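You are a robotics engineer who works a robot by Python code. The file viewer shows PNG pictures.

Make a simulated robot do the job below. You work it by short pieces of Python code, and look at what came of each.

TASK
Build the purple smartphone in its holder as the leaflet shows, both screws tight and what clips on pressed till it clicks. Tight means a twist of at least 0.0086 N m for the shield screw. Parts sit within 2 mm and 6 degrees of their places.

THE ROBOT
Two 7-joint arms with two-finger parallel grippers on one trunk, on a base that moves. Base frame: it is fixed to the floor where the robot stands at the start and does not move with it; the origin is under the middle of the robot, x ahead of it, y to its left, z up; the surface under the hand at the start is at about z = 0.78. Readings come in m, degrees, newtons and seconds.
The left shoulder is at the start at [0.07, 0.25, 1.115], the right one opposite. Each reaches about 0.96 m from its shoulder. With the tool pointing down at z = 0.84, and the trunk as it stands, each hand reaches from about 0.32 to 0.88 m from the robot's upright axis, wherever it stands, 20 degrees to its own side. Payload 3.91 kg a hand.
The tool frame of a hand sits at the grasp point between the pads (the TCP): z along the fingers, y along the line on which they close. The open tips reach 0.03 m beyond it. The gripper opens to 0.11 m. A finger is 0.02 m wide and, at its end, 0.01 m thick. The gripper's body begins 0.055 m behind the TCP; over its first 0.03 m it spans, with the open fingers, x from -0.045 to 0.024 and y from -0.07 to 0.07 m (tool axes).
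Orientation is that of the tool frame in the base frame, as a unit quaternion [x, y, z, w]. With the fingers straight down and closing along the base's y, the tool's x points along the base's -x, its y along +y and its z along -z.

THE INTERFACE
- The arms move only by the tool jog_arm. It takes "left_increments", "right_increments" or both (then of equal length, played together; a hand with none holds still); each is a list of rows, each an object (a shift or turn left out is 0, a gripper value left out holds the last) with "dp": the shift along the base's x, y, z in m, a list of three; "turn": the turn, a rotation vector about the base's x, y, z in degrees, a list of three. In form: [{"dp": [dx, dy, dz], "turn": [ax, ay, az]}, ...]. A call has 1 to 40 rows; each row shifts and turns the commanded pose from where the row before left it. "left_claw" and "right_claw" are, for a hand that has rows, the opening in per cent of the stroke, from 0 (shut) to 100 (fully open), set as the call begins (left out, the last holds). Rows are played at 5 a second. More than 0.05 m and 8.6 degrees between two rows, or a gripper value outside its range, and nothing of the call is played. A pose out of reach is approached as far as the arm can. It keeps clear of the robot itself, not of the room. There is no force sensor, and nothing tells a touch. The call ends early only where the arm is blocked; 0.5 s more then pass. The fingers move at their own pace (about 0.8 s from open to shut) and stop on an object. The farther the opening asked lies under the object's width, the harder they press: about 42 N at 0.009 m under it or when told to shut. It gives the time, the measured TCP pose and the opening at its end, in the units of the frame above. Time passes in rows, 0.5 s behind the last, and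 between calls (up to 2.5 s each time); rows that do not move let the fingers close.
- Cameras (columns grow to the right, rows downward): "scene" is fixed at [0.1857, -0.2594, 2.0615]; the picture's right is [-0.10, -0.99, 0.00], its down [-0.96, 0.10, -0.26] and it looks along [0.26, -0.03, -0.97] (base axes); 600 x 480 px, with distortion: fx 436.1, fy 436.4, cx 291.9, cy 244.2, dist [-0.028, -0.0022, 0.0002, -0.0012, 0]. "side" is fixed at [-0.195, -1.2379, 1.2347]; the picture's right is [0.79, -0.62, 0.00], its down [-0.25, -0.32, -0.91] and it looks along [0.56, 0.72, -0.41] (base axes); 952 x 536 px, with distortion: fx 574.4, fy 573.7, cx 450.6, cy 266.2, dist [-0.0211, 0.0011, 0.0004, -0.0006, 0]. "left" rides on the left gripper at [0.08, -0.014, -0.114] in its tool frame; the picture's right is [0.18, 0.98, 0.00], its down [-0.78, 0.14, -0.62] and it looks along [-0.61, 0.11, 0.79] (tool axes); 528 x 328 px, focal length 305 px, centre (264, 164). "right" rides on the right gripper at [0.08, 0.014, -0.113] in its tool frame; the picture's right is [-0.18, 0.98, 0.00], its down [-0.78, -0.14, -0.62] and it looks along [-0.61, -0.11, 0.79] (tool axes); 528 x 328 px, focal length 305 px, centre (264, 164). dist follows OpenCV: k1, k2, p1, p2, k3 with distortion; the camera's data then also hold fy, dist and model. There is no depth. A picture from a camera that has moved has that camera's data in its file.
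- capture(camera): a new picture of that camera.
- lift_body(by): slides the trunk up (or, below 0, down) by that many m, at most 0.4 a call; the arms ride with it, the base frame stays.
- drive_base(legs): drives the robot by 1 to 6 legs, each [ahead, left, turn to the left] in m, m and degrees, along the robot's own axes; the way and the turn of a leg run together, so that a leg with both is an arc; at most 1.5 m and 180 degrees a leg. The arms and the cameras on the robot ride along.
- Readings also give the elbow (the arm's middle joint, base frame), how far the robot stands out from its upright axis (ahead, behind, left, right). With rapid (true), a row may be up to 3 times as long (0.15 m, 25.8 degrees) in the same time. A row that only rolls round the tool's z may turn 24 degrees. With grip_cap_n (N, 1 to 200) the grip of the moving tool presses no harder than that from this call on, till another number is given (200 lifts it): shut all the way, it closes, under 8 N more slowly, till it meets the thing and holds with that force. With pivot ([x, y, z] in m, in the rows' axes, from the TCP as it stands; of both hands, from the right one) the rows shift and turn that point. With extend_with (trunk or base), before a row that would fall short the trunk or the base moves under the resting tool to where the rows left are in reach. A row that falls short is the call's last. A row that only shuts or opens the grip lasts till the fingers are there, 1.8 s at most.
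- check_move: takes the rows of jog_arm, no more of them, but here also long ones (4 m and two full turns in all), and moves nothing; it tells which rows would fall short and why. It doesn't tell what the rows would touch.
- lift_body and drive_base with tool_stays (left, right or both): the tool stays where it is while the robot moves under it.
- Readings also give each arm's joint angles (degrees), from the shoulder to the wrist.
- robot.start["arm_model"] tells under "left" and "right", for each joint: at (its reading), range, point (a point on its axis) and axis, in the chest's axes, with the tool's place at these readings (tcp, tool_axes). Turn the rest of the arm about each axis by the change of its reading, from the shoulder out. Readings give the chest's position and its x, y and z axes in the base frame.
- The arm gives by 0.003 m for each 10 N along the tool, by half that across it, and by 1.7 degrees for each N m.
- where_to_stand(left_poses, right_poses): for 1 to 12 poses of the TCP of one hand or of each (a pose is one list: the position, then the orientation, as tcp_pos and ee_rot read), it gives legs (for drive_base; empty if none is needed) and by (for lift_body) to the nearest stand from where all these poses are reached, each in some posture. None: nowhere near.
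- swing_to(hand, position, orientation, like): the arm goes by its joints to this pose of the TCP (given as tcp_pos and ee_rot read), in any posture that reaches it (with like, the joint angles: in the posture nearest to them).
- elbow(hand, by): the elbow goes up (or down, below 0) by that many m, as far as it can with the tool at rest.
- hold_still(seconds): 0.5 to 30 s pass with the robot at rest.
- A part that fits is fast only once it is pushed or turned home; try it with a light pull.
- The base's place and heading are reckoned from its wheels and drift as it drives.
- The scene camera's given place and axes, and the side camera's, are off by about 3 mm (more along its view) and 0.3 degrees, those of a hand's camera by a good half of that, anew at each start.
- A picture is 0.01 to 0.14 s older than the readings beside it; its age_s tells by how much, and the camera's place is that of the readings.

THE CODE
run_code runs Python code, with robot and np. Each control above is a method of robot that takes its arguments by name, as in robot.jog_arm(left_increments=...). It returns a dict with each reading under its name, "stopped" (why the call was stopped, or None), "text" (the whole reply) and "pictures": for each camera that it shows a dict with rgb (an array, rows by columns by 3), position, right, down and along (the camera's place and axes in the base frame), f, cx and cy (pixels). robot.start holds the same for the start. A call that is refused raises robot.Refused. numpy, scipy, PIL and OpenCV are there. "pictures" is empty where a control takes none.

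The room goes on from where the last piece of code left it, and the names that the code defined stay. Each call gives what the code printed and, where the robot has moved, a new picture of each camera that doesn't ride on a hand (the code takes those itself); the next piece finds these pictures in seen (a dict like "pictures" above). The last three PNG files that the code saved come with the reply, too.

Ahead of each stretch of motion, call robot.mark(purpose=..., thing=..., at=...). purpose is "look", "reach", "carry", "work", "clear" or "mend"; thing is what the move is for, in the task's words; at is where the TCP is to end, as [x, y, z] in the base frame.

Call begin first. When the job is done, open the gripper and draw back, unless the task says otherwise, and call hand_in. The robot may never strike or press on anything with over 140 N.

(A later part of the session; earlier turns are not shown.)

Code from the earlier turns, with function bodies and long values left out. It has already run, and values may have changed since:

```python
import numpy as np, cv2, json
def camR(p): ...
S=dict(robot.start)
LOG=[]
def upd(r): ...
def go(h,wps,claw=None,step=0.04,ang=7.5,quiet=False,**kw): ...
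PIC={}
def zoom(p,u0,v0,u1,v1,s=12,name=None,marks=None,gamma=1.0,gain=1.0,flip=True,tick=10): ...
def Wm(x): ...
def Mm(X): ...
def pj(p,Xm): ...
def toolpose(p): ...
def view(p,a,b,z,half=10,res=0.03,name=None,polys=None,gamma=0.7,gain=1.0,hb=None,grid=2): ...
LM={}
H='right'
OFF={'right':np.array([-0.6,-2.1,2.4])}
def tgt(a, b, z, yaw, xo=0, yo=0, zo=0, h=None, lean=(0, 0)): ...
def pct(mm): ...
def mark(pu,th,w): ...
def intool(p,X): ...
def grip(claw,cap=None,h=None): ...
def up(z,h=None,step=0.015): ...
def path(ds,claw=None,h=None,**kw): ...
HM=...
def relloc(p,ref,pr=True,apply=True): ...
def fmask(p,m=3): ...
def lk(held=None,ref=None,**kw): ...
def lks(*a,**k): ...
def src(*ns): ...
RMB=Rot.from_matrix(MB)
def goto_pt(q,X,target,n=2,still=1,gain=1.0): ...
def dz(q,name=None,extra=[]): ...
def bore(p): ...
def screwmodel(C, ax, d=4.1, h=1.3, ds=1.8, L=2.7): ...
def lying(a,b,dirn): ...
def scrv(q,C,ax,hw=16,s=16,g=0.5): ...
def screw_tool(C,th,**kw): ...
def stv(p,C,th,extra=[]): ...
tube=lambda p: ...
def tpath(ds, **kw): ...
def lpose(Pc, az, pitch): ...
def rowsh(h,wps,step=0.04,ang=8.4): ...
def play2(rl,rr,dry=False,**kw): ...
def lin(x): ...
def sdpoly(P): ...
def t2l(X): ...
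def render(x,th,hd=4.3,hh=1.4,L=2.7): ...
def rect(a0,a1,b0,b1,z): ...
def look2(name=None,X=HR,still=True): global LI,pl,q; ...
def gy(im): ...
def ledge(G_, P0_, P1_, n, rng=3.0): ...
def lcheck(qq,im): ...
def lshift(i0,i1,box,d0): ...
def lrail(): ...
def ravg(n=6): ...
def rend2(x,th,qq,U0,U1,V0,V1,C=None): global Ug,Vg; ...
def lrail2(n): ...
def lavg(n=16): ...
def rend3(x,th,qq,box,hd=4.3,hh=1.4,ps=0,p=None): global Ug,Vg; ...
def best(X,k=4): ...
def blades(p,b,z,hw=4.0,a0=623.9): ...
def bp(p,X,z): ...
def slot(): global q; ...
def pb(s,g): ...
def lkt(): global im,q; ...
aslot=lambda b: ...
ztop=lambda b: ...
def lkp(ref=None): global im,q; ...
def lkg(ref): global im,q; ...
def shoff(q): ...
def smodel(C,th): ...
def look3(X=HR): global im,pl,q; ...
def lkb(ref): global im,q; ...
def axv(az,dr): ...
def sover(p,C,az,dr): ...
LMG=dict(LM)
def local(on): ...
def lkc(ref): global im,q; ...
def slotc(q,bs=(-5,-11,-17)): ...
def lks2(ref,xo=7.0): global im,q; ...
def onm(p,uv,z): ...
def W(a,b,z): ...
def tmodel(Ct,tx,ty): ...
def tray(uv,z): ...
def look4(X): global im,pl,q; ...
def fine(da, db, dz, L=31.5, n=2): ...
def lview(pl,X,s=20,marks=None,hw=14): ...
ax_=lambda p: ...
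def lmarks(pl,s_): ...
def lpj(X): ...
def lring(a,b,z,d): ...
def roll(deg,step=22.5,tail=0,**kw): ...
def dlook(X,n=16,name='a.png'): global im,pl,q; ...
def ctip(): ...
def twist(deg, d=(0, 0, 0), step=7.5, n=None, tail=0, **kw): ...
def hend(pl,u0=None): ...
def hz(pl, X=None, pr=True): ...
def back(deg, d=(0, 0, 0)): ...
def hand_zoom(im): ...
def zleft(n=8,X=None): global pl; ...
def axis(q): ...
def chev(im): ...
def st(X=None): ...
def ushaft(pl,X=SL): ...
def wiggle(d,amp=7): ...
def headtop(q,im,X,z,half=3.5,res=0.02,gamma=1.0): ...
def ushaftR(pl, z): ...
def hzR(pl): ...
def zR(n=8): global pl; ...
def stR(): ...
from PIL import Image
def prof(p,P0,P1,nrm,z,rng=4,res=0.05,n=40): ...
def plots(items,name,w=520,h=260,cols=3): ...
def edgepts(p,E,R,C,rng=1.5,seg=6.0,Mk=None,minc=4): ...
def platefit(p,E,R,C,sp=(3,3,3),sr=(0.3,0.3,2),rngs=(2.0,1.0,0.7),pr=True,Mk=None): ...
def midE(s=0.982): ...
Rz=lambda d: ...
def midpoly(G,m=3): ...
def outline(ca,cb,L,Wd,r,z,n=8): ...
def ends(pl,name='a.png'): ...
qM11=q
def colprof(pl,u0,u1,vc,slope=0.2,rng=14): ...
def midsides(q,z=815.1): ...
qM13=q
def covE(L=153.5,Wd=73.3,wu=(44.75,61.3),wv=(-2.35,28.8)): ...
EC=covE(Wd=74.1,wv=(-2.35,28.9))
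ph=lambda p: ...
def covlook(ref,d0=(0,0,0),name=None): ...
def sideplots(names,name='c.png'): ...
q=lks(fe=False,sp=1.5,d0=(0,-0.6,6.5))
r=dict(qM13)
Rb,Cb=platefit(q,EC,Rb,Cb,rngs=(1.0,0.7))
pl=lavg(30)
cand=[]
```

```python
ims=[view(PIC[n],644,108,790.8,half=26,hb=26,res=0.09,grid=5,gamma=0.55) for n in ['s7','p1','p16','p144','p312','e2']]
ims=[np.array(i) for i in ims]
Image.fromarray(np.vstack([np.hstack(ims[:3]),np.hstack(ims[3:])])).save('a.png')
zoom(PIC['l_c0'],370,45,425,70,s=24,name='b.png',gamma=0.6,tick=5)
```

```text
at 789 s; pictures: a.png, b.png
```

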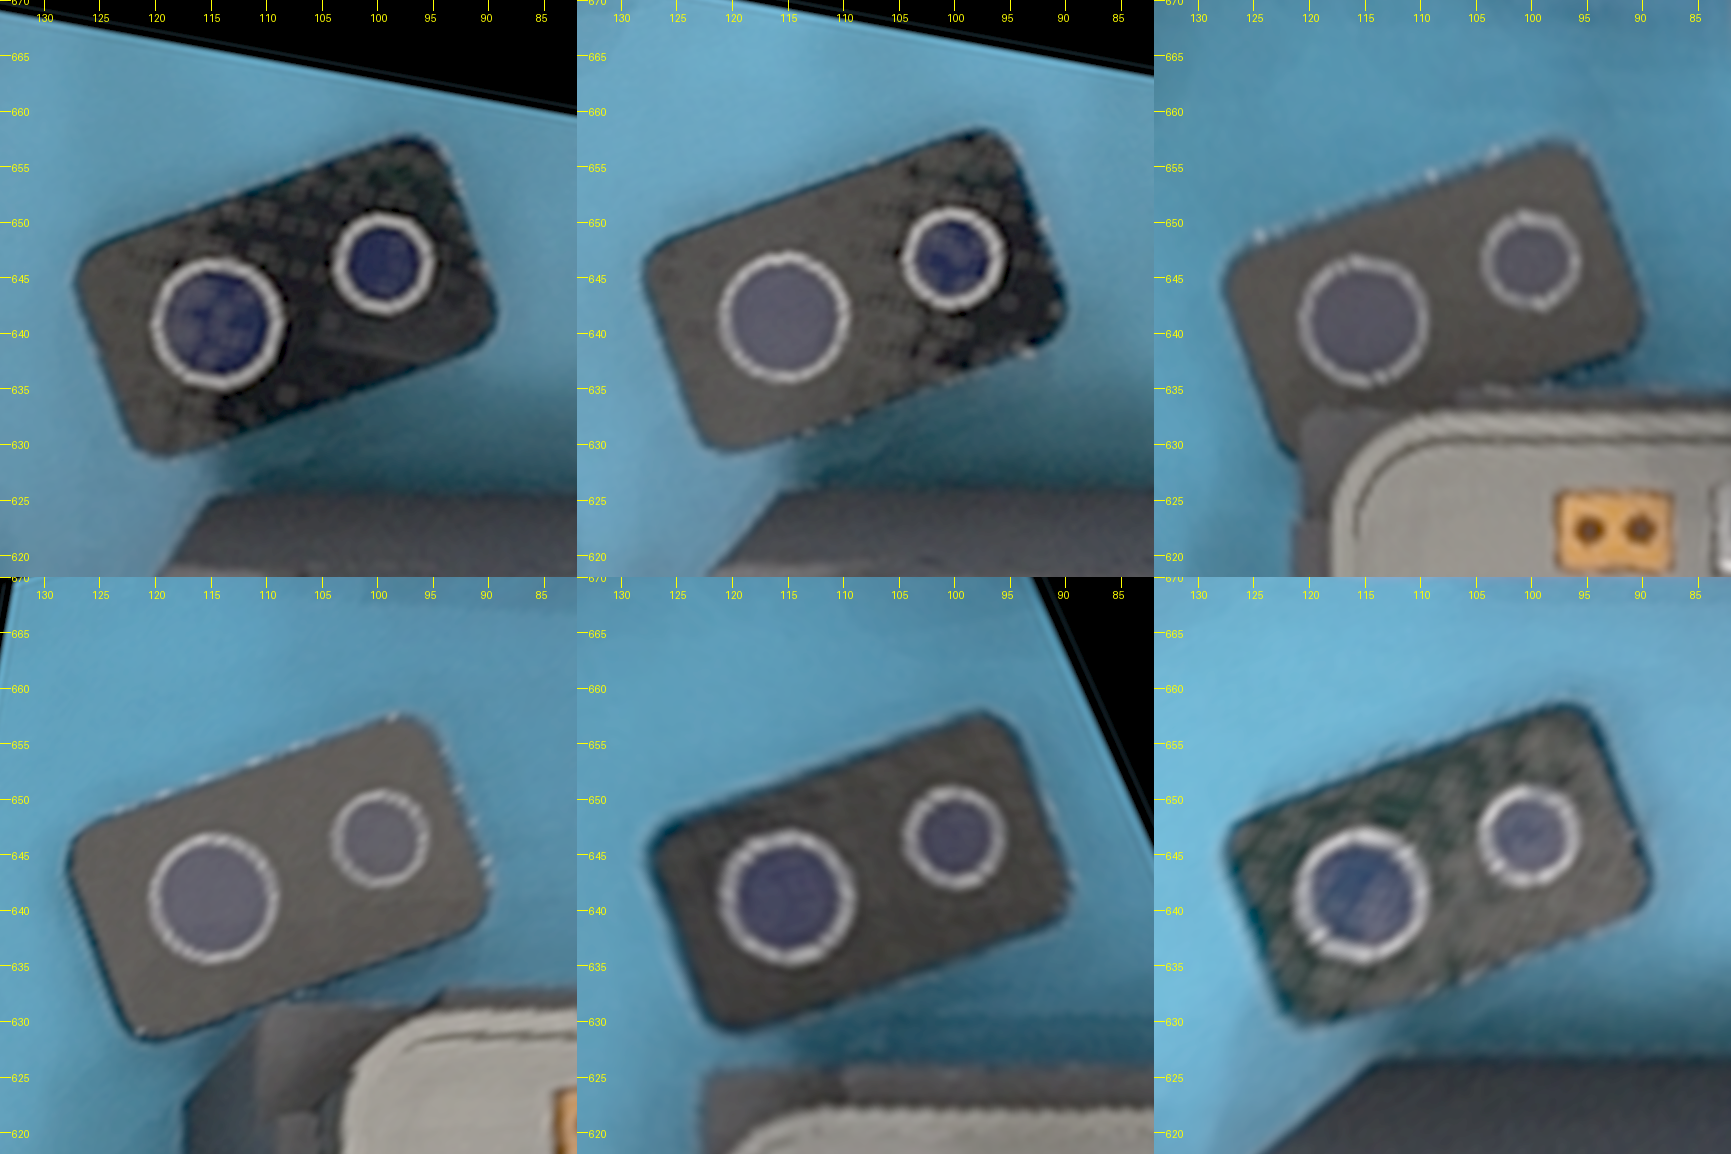

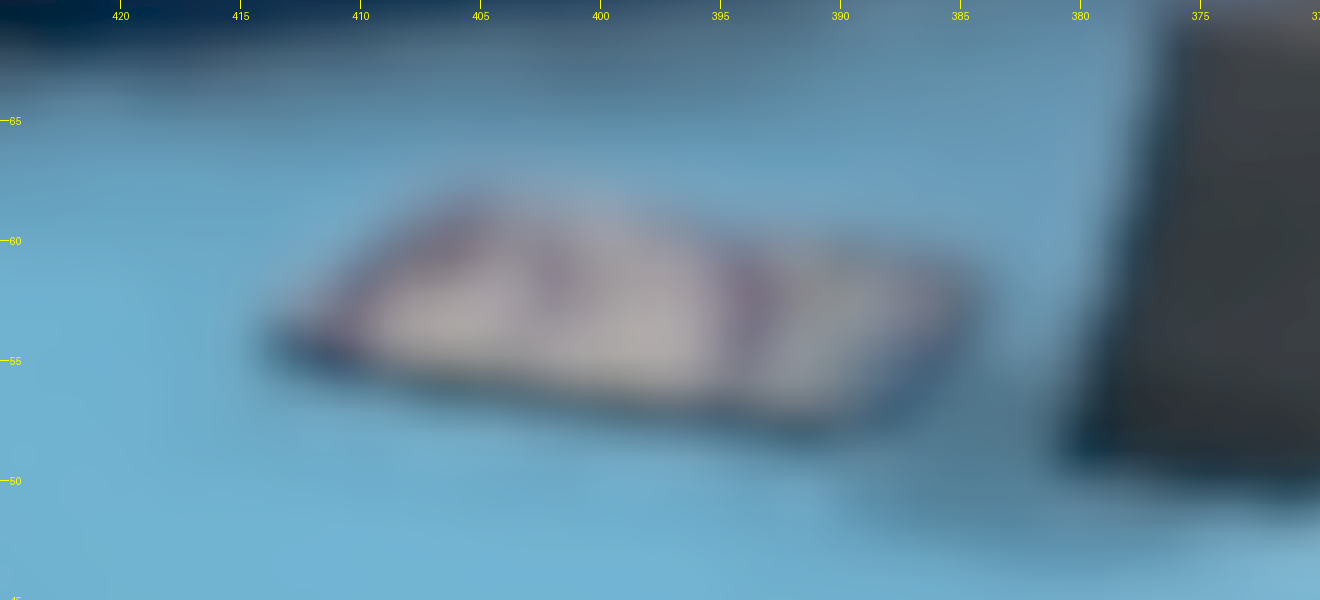

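```python
def lenE(L=35.4,Wd=20.5):
    h,w=L/2,Wd/2   # u along +a when fitted, v along +b (big lens at +v)
    return [(n,np.array(a,float),np.array(b,float),c) for n,a,b,c in [
     ('T',(w,-h+4,0),(w,h-4,0),(1,0,0)),('Bo',(-w,-h+4,0),(-w,h-4,0),(-1,0,0)),('L',(-w+4,h,0),(w-4,h,0),(0,1,0)),('R',(-w+4,-h,0),(w-4,-h,0),(0,-1,0))]]
EL=lenE()
for n in ['s7','s11','p1','p10','p144','p312']:
    print(n,end=''); Rl,Cl=platefit(PIC[n],EL,Rz(19.7),(643.8,108.9,790.8),sp=(2,2,0.01),sr=(0.01,0.01,2),rngs=(1.5,0.8))
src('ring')
print(LM['lens1'][0],LM['lens2'][0],LM['lens1'][1] if isinstance(LM['lens1'][1],str) else '')
```

```text
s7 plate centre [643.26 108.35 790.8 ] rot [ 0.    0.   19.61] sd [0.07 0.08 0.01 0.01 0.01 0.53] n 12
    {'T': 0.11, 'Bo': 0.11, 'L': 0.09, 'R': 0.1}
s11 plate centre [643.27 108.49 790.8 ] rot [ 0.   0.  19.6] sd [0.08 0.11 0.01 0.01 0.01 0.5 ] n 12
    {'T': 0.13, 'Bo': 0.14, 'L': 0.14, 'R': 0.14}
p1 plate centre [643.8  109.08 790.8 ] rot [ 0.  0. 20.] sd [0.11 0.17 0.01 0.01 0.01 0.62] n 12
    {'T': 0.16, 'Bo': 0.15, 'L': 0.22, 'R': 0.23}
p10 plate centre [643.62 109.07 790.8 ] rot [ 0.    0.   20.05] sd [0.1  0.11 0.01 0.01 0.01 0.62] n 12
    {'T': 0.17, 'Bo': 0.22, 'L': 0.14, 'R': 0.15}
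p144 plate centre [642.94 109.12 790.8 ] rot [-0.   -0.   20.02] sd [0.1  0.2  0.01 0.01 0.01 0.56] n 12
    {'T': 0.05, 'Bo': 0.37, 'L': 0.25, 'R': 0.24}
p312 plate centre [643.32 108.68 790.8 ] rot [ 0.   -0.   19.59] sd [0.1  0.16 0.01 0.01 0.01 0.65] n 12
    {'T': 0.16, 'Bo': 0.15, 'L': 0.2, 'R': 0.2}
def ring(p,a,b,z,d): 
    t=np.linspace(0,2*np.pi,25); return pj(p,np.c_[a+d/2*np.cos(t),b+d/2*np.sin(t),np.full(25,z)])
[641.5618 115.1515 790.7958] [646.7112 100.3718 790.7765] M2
at 789 s; pictures: none, as the robot has not moved
```

```python
HM['phone']=(466,622,37,113,816.0)
mark('clear','back cover',up(824))
go(H,[up(816.5,step=0.0045),up(824,step=0.008)],quiet=True)
OFF[H]=np.array([-1.1,-1.8,5.1]); YL=-160.2
mark('reach','lens cover',tgt(643.5,108.8,788.5,YL))
go(H,[tgt(570,84,830,-174)+(0.03,),tgt(632,105,829,-162)+(0.03,),tgt(643.5,108.8,820,YL)+(0.015,),tgt(643.5,108.8,796.5,YL)+(0.012,)],claw=pct(43),ang=8)
q=lks(fe=False,sp=1.0); q['rgb']=ravg(12); qL0=q
print([o[0] for o in q['lo']])
EL=lenE(35.7,20.8)
Rl,Cl=platefit(q,EL,Rz(19.8),(643.5,108.8,790.8),sp=(2,2,0.3),sr=(0.01,0.01,2),rngs=(1.5,0.8))
print(intool(q,Cl).round(2),(toolpose(q)[1].inv()*RMB.inv()*Rl).as_rotvec(degrees=True),S['right_finger_gap'])
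pl=lavg(24); PIC['l_l0']=pl
zoom(pl,360,35,440,95,s=16,name='a.png',gamma=0.6,tick=5)
zoom(q,60,0,460,230,s=4,name='b.png',gamma=0.6,flip=False,tick=20)
```

```text
right t 791.9 pos [ 0.6514 -0.047   0.8251] err mm [-1.  -0.6  3.7] rot err [ 0.11  0.01 -0.61] gap 0.0429 stopped None
  p389 tip [643.52 109.37 796.44] yaw,lean [-160.24    0.01   -0.02] slack [ 0.02  0.57 -0.06] lm 2 edges 0 res 0.38
['lens1', 'lens2']
 plate centre [644.17 109.33 790.91] rot [ 0.    0.   20.41] sd [0.14 0.07 0.26 0.01 0.01 0.33] n 12
    {'T': 0.0, 'Bo': -0.01, 'L': 0.07, 'R': 0.02}
[ 0.6   0.26 35.53] [-179.9787    1.0248   -0.0011] 0.0429
at 792 s; pictures: scene, side, a.png, b.png
```

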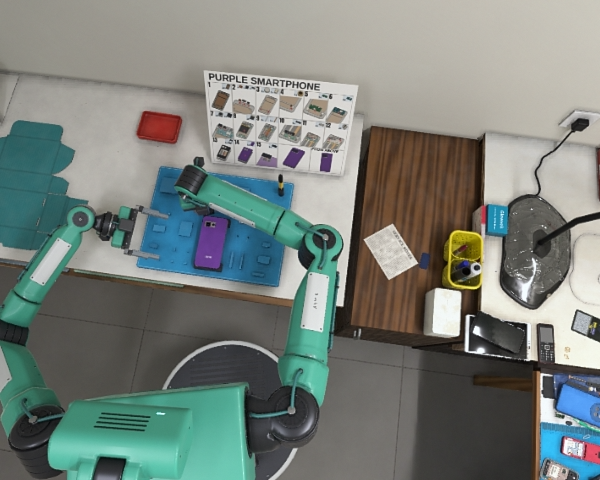

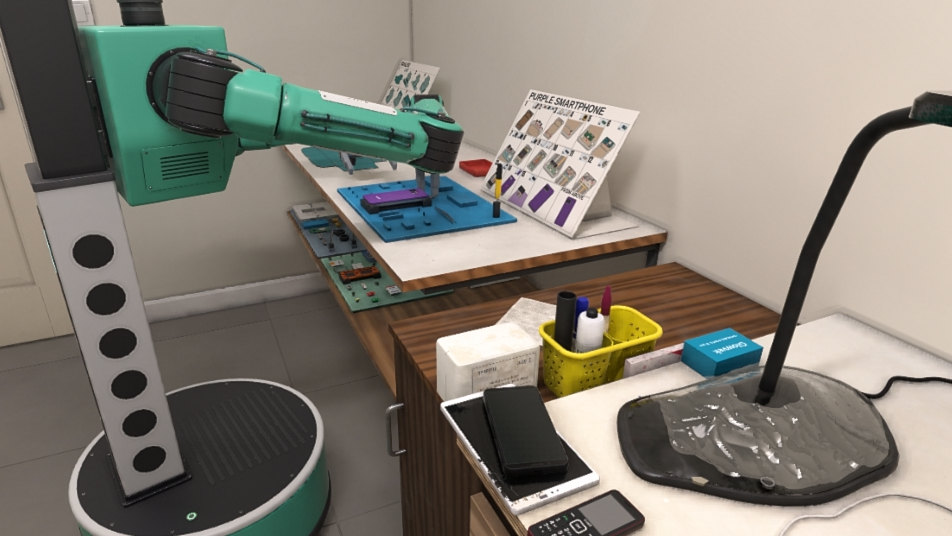

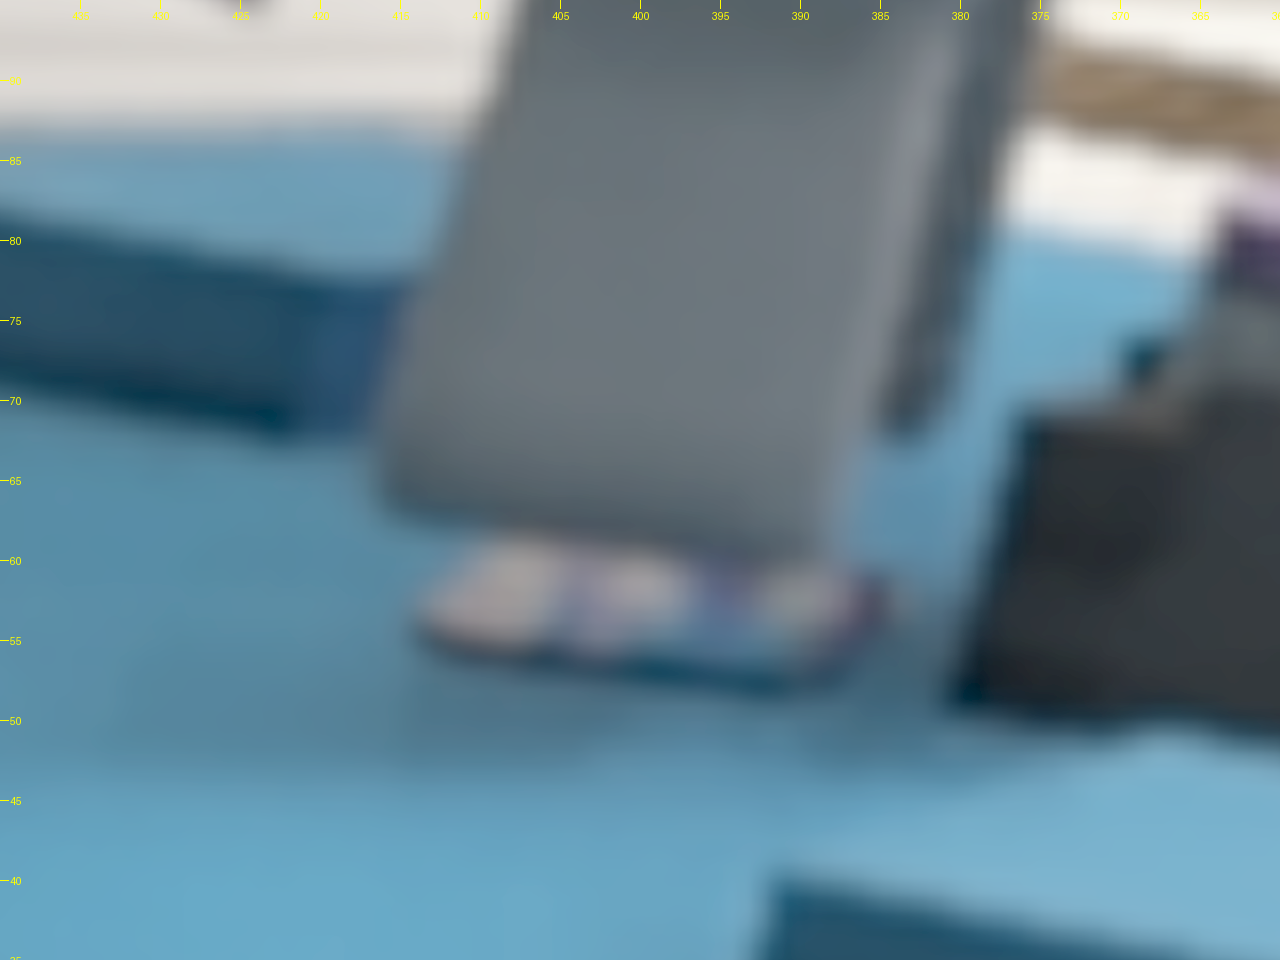

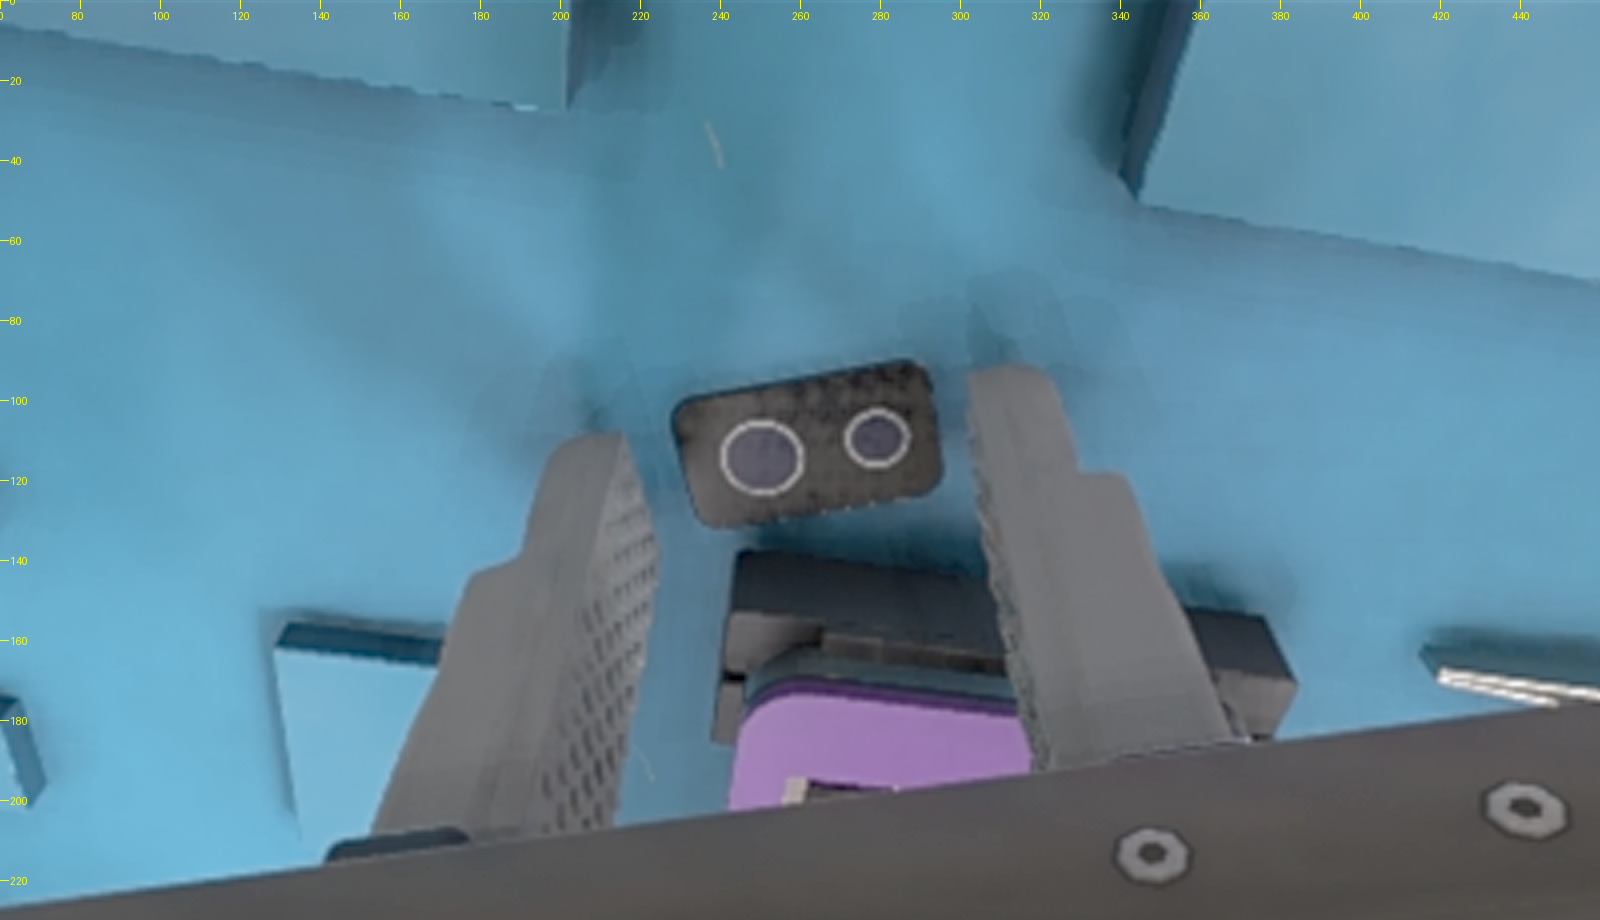

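```python
path([(0.3,-0.1,-3.6,0.4),(0,0,-3.0),(0,0,-1.4),(0,0,-0.8)],claw=pct(39.5))
q=lks(fe=False,sp=1.0,d0=(0,0.5,0.2)); q['rgb']=ravg(12); qL1=q
Rl,Cl=platefit(q,EL,Rz(20.2),Cl,sp=(2,2,0.3),sr=(0.01,0.01,2),rngs=(1.2,0.8))
print(intool(q,Cl).round(2),(toolpose(q)[1].inv()*RMB.inv()*Rl).as_rotvec(degrees=True),S['right_finger_gap'])
print([(np.round((l[3]-l[1])*1000,1).tolist()) for l in LOG[-3:]])
pl=lavg(24); PIC['l_l1']=pl
zoom(pl,360,35,440,95,s=16,name='a.png',gamma=0.6,tick=5)
zoom(q,180,60,340,170,s=9,name='b.png',gamma=0.6,flip=False,tick=20)
```

```text
p390 tip [643.3  109.35 788.21] yaw,lean [-159.83    0.01   -0.02] slack [-0.5   0.65  0.51] lm 2 edges 0 res 0.3
 plate centre [644.24 109.36 791.08] rot [-0.    0.   20.38] sd [0.72 1.88 0.3  0.01 0.01 0.31] n 8
    {'T': 0.03, 'Bo': 0.03}
[ 0.88  0.32 27.13] [-179.9813    0.3395   -0.0012] 0.0388
[[-2.0, -0.5, 4.4], [-1.0, -0.6, 3.7], [-1.5, 0.7, 4.5]]
at 794 s; pictures: scene, side, a.png, b.png
```

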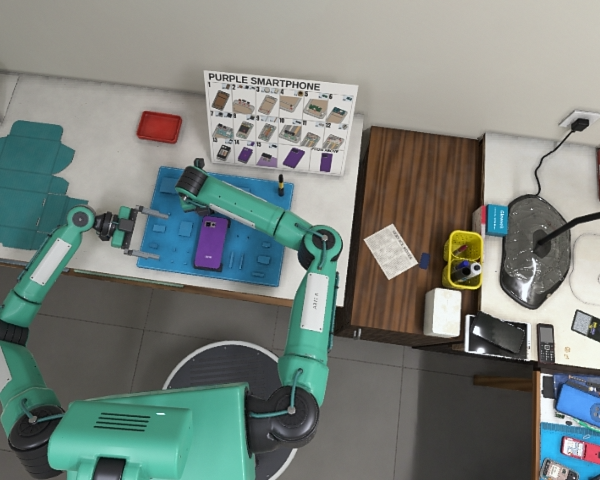

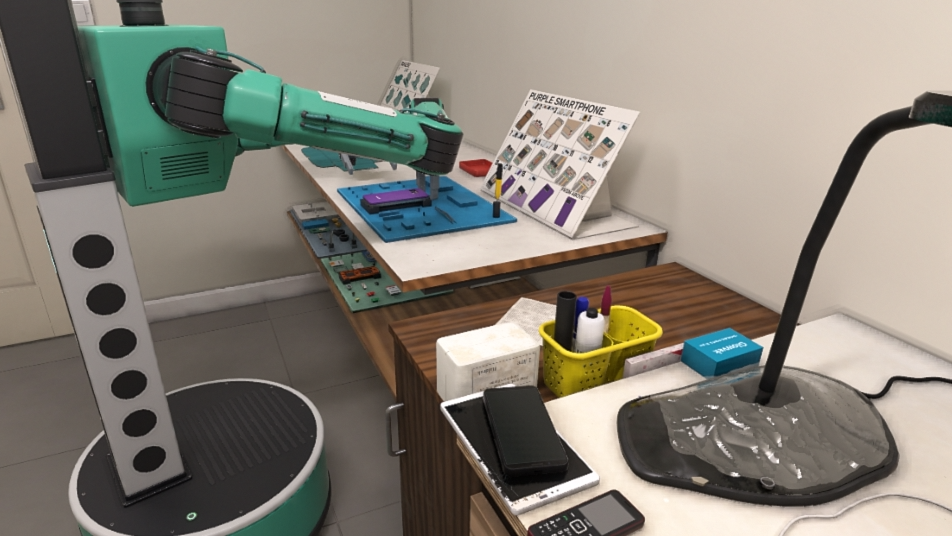

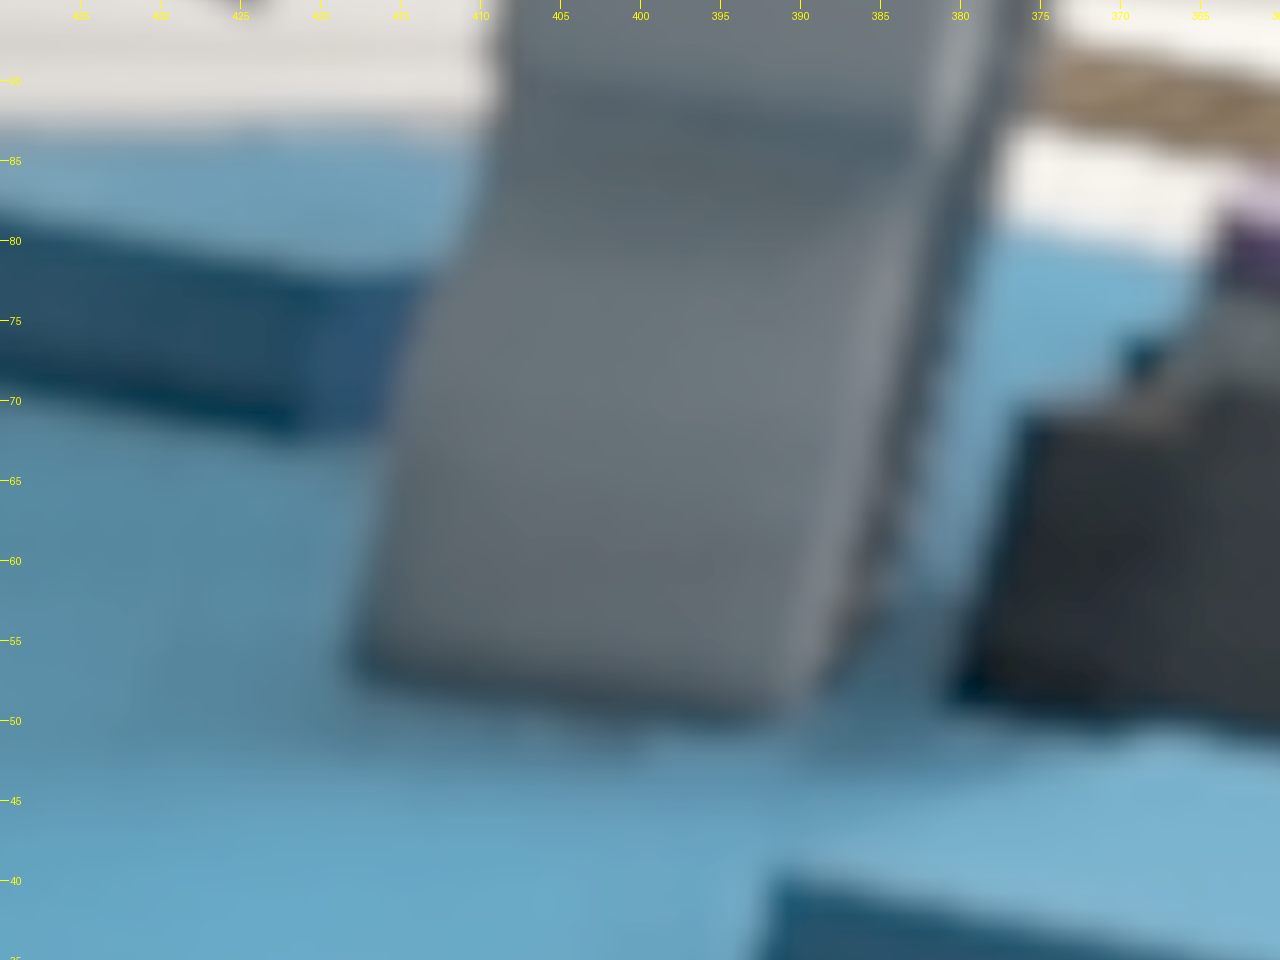

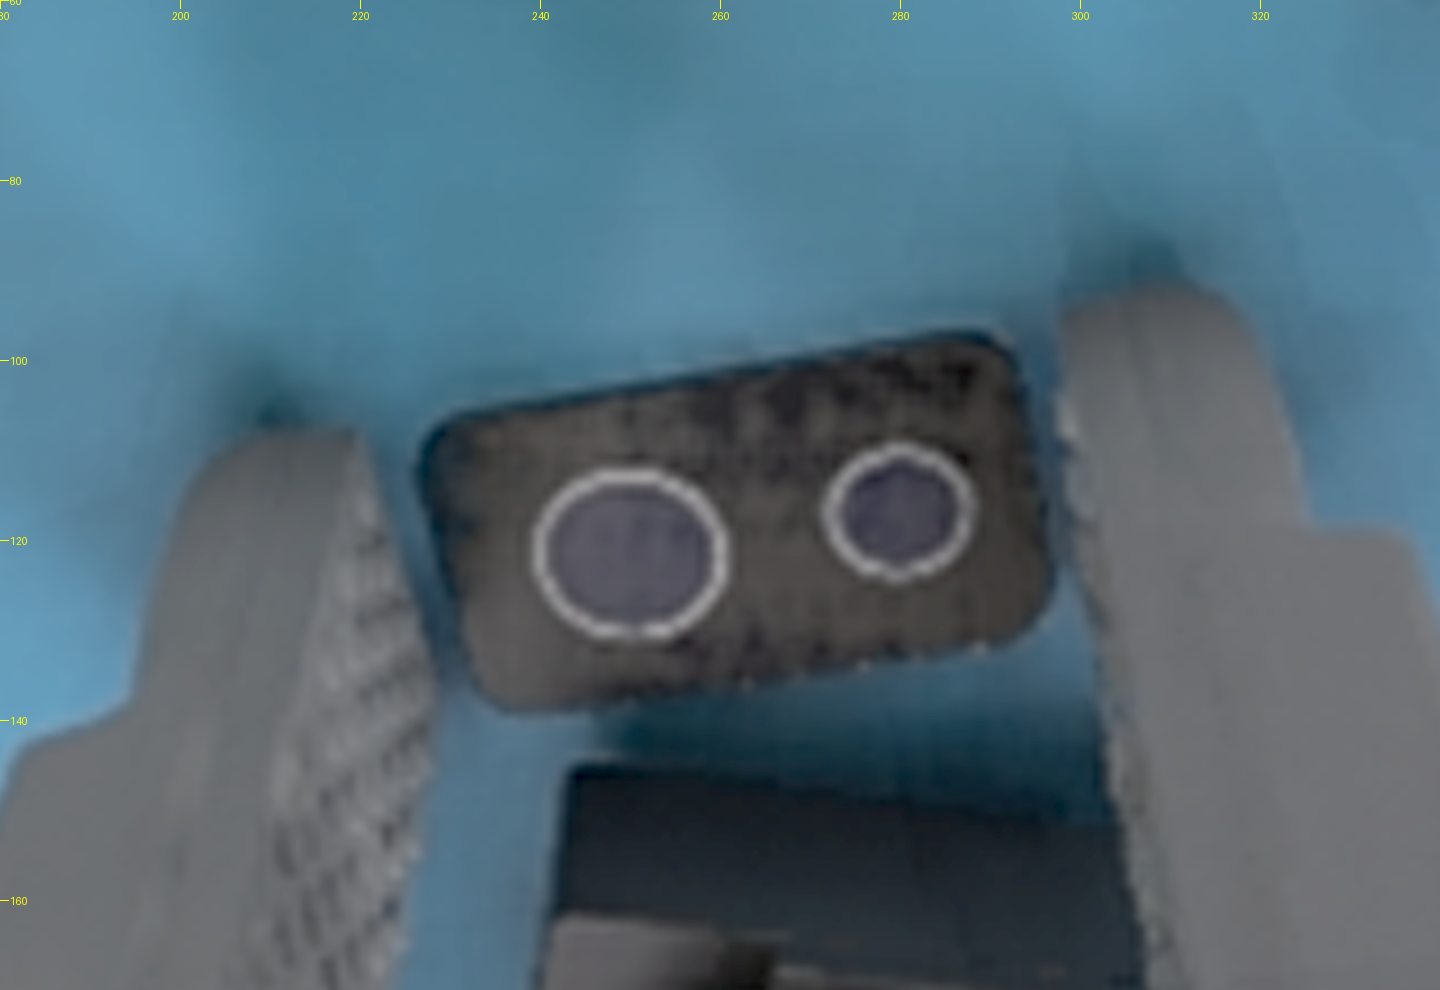

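```python
grip(pct(33.0),7)
upd(robot.hold_still(seconds=0.5))
q=lk(fe=False,sp=1.0,d0=(-0.4,0.6,0.5)); q['rgb']=ravg(12); qL2=q
print(S['right_finger_gap'])
zoom(q,180,60,340,170,s=9,name='b.png',gamma=0.6,flip=False,tick=20)
if 0.034<S['right_finger_gap']<0.0362:
    for k in('lens1','lens2'): LM.pop(k,None); LMG.pop(k,None)
    mark('carry','lens cover',tgt(597.5,89.9,816,-179.7))
    path([(0,0,2),(0,0,3),(0,0,5),(0,0,6)])
    upd(robot.hold_still(seconds=0.5))
    q=lk(fe=False); q['rgb']=ravg(12); qL3=q
    print(S['right_finger_gap'])
    zoom(q,180,60,340,170,s=9,name='c.png',gamma=0.6,flip=False,tick=20)
    pl=lavg(24); PIC['l_l2']=pl
    zoom(pl,360,35,440,95,s=16,name='a.png',gamma=0.6,tick=5)
```

```text
gap 0.0354 t 795.1
  p391 tip [643.61 109.19 788.21] yaw,lean [-159.86    0.01   -0.03] slack [-0.19  0.49  0.51] lm 2 edges 0 res 0.6
0.0354
  p392 tip [643.8 108.7 803.7] yaw,lean [-159.8    0.     0. ] slack [-0. -0. -0.] lm 0 edges 0 res None
0.0354
at 797 s; pictures: scene, side, b.png, c.png, a.png
```

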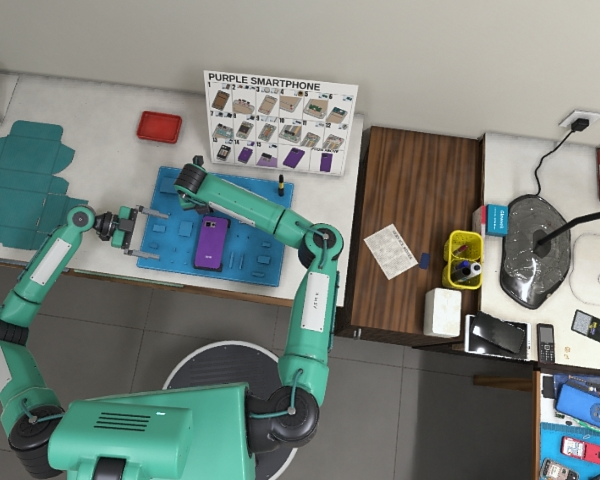

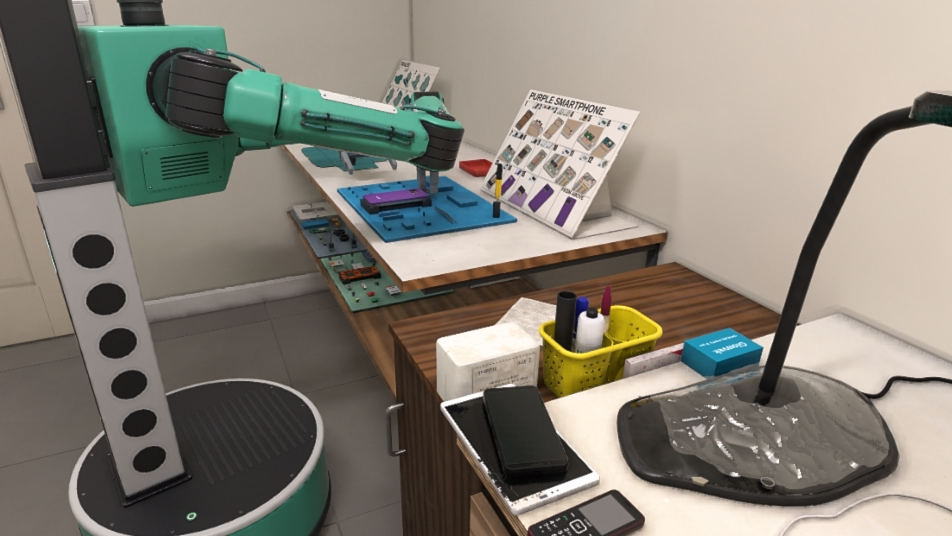

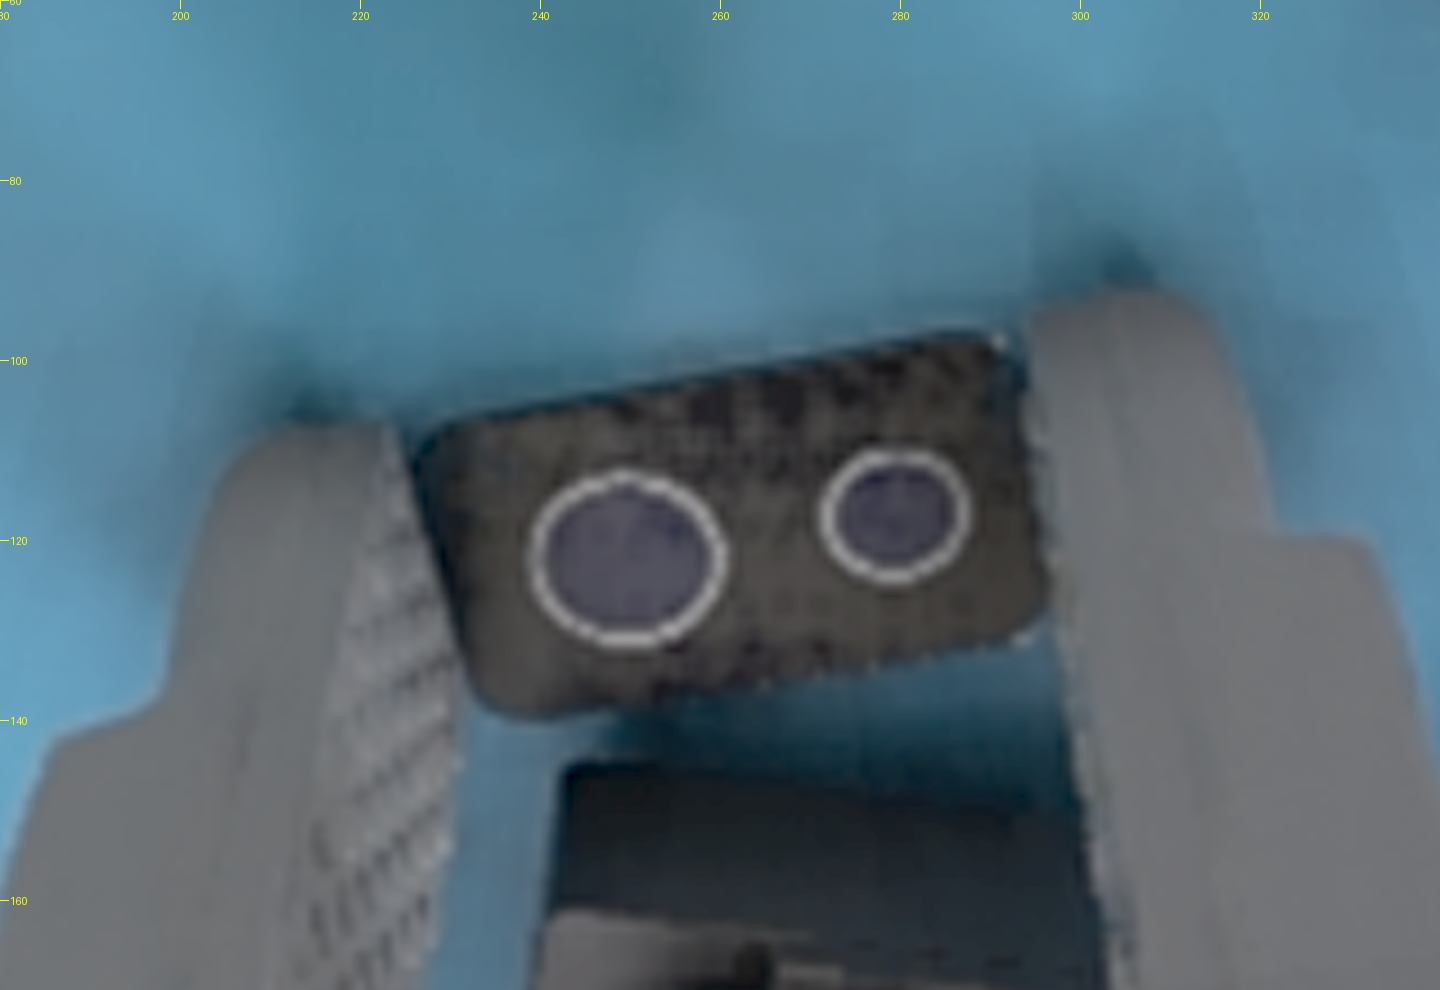

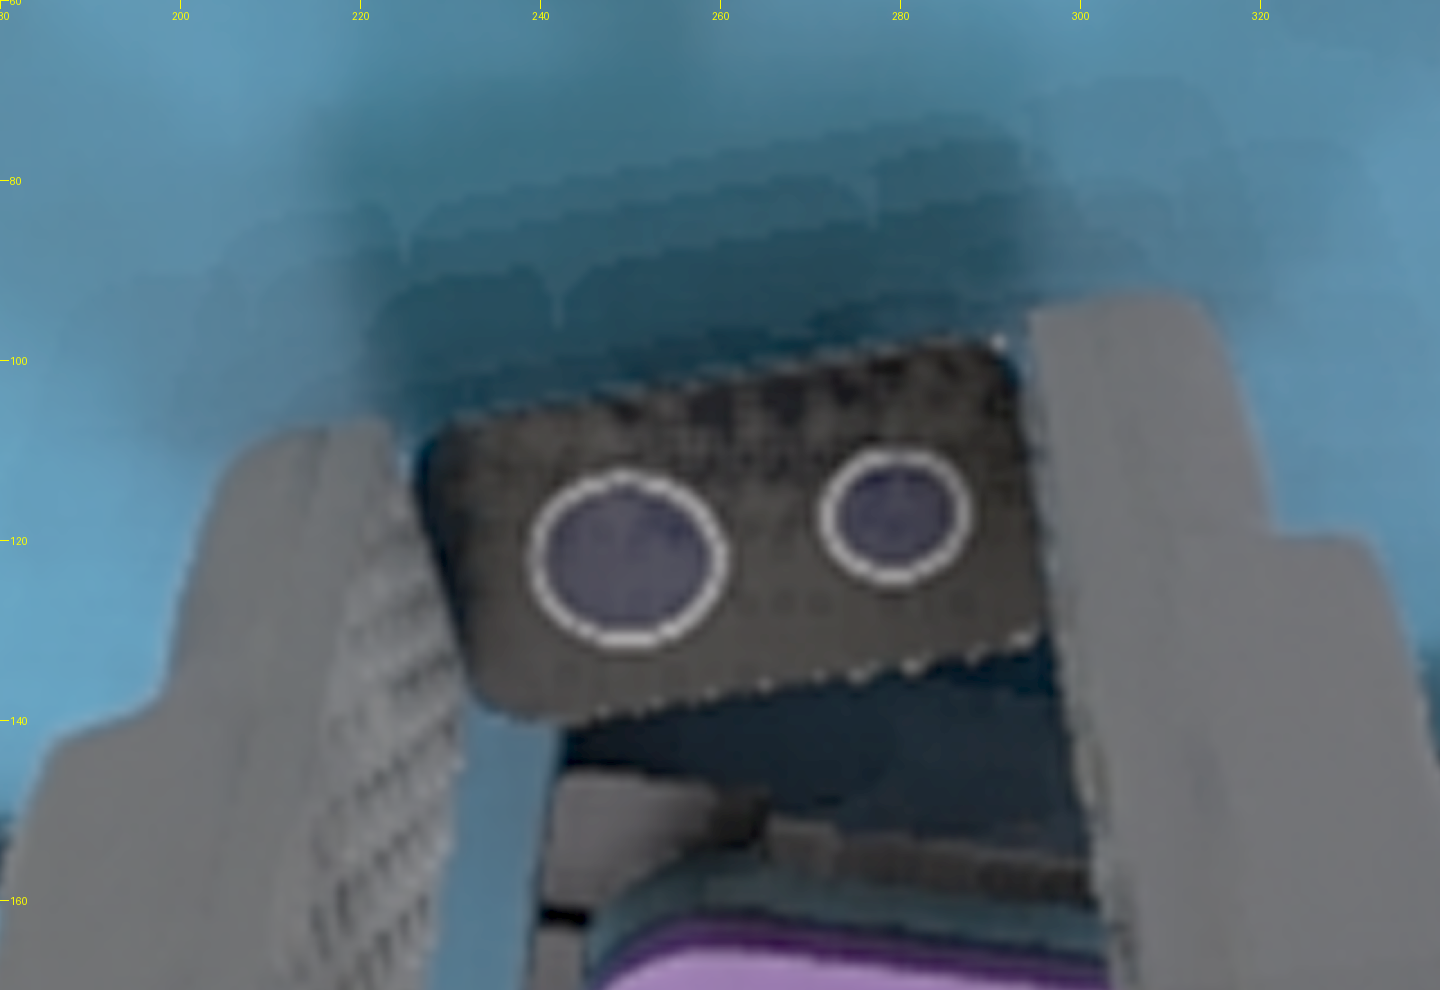

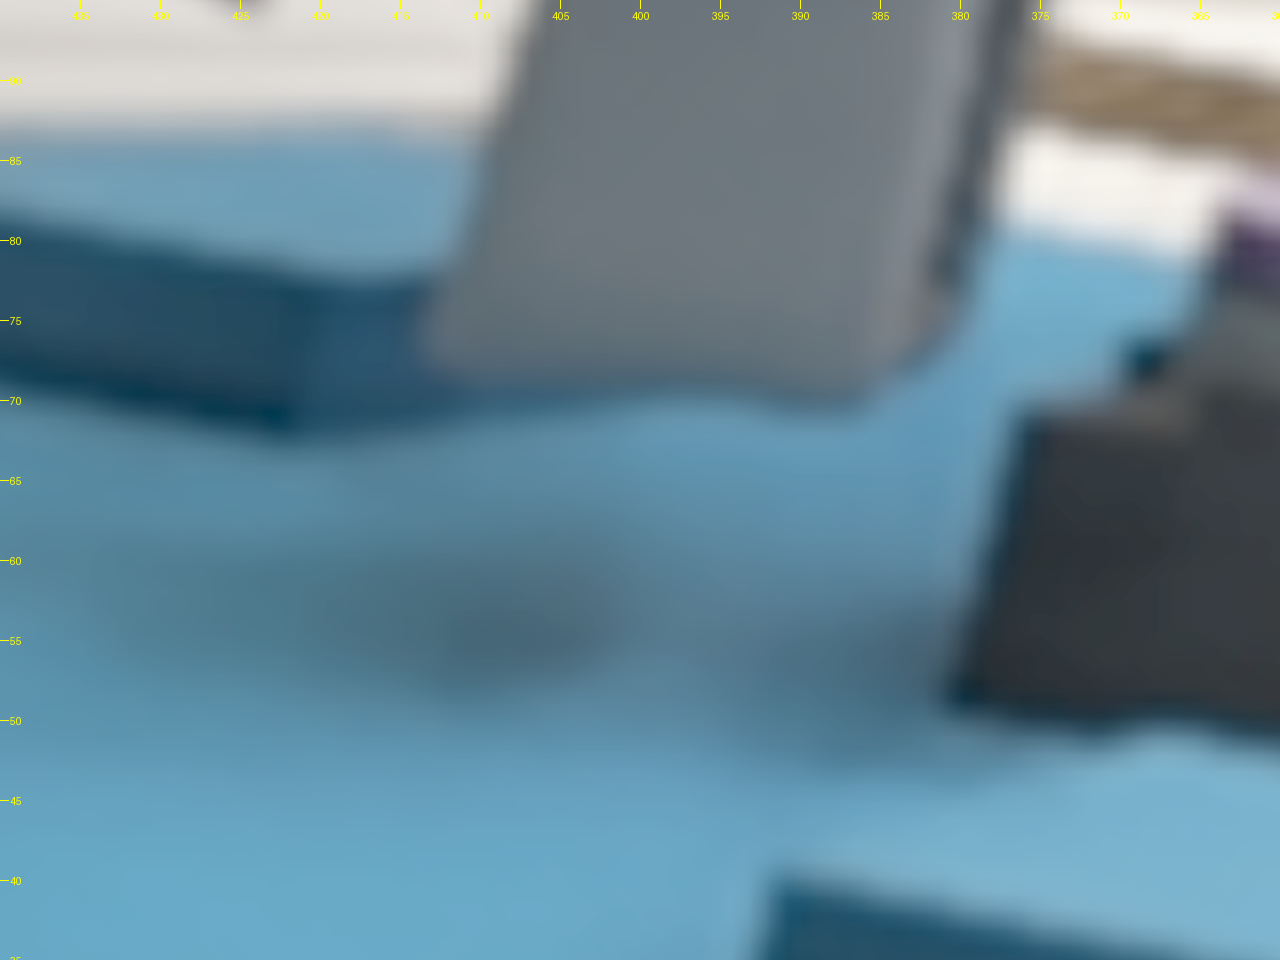

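```python
def ringc(p,uv0,r0):
    g=p['rgb'].astype('f4').mean(2); t=np.linspace(0,2*np.pi,48,endpoint=False); c=np.array(uv0,float)
    for it in range(3):
        rr=np.linspace(0.6,1.35,60)*r0; U=c[0]+np.cos(t)[:,None]*rr; V=c[1]+0.88*np.sin(t)[:,None]*rr
        v=cv2.remap(g,U.astype('f4'),V.astype('f4'),cv2.INTER_CUBIC); w_=np.clip(v-0.75*v.max(1,keepdims=True),0,None); r=(w_*rr).sum(1)/w_.sum(1)
        P=np.c_[c[0]+np.cos(t)*r,c[1]+0.88*np.sin(t)*r]; c=np.array(cv2.fitEllipse(P.astype('f4'))[0])
    return c
uB=ringc(qL3,(249.8,122),10); uS=ringc(qL3,(279.4,117.3),7.7)
for zt in (27.3,27.9):
    XB,XS=tray(uB,zt),tray(uS,zt); print(zt,XB.round(2),XS.round(2),np.linalg.norm(XB-XS).round(2))
XB,XS=tray(uB,27.7),tray(uS,27.7); cl=XB+(XS-XB)*6.47/15.67; ang=np.degrees(np.arctan2(XS[0]-XB[0],XS[1]-XB[1])); print(cl,ang)
OFF[H]=np.array([-1.2,-1.6,5.0])
wl=tgt(597.5,89.9,819.3,-179.7,xo=cl[0],yo=cl[1])
go(H,[up(822,step=0.012),tgt(634,105,828,-164)+(0.015,),tgt(601,91.5,826,-178,xo=cl[0],yo=cl[1])+(0.02,),wl+(0.004,)],ang=8)
q=lks(fe=False,sp=1.0); q['rgb']=ravg(12); qL4=q
print([o[0] for o in q['lo']])
pl=lavg(24); PIC['l_l3']=pl
zoom(pl,305,60,385,110,s=16,name='a.png',gamma=0.6,tick=5)
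zoom(q,60,0,460,230,s=4,name='b.png',gamma=0.6,flip=False,tick=20)
```

```text
27.3 [ 0.14 -6.41 27.3 ] [ 0.21  9.51 27.3 ] 15.92
27.9 [-0.2  -6.51 27.9 ] [-0.13  9.48 27.9 ] 15.99
[-0.0554  0.1152 27.7   ] 0.24981233039636241
right t 799.1 pos [ 0.602  -0.0539  0.8487] err mm [-1.3 -0.   4.4] rot err [-0.2   0.25 -0.64] gap 0.0354 stopped None
  p393 tip [596.22  90.88 819.8 ] yaw,lean [-179.75   -0.04   -0.05] slack [-1.34  0.87  0.5 ] lm 2 edges 0 res 0.25
['scr2', 'scr3']
at 800 s; pictures: scene, side, a.png, b.png
```

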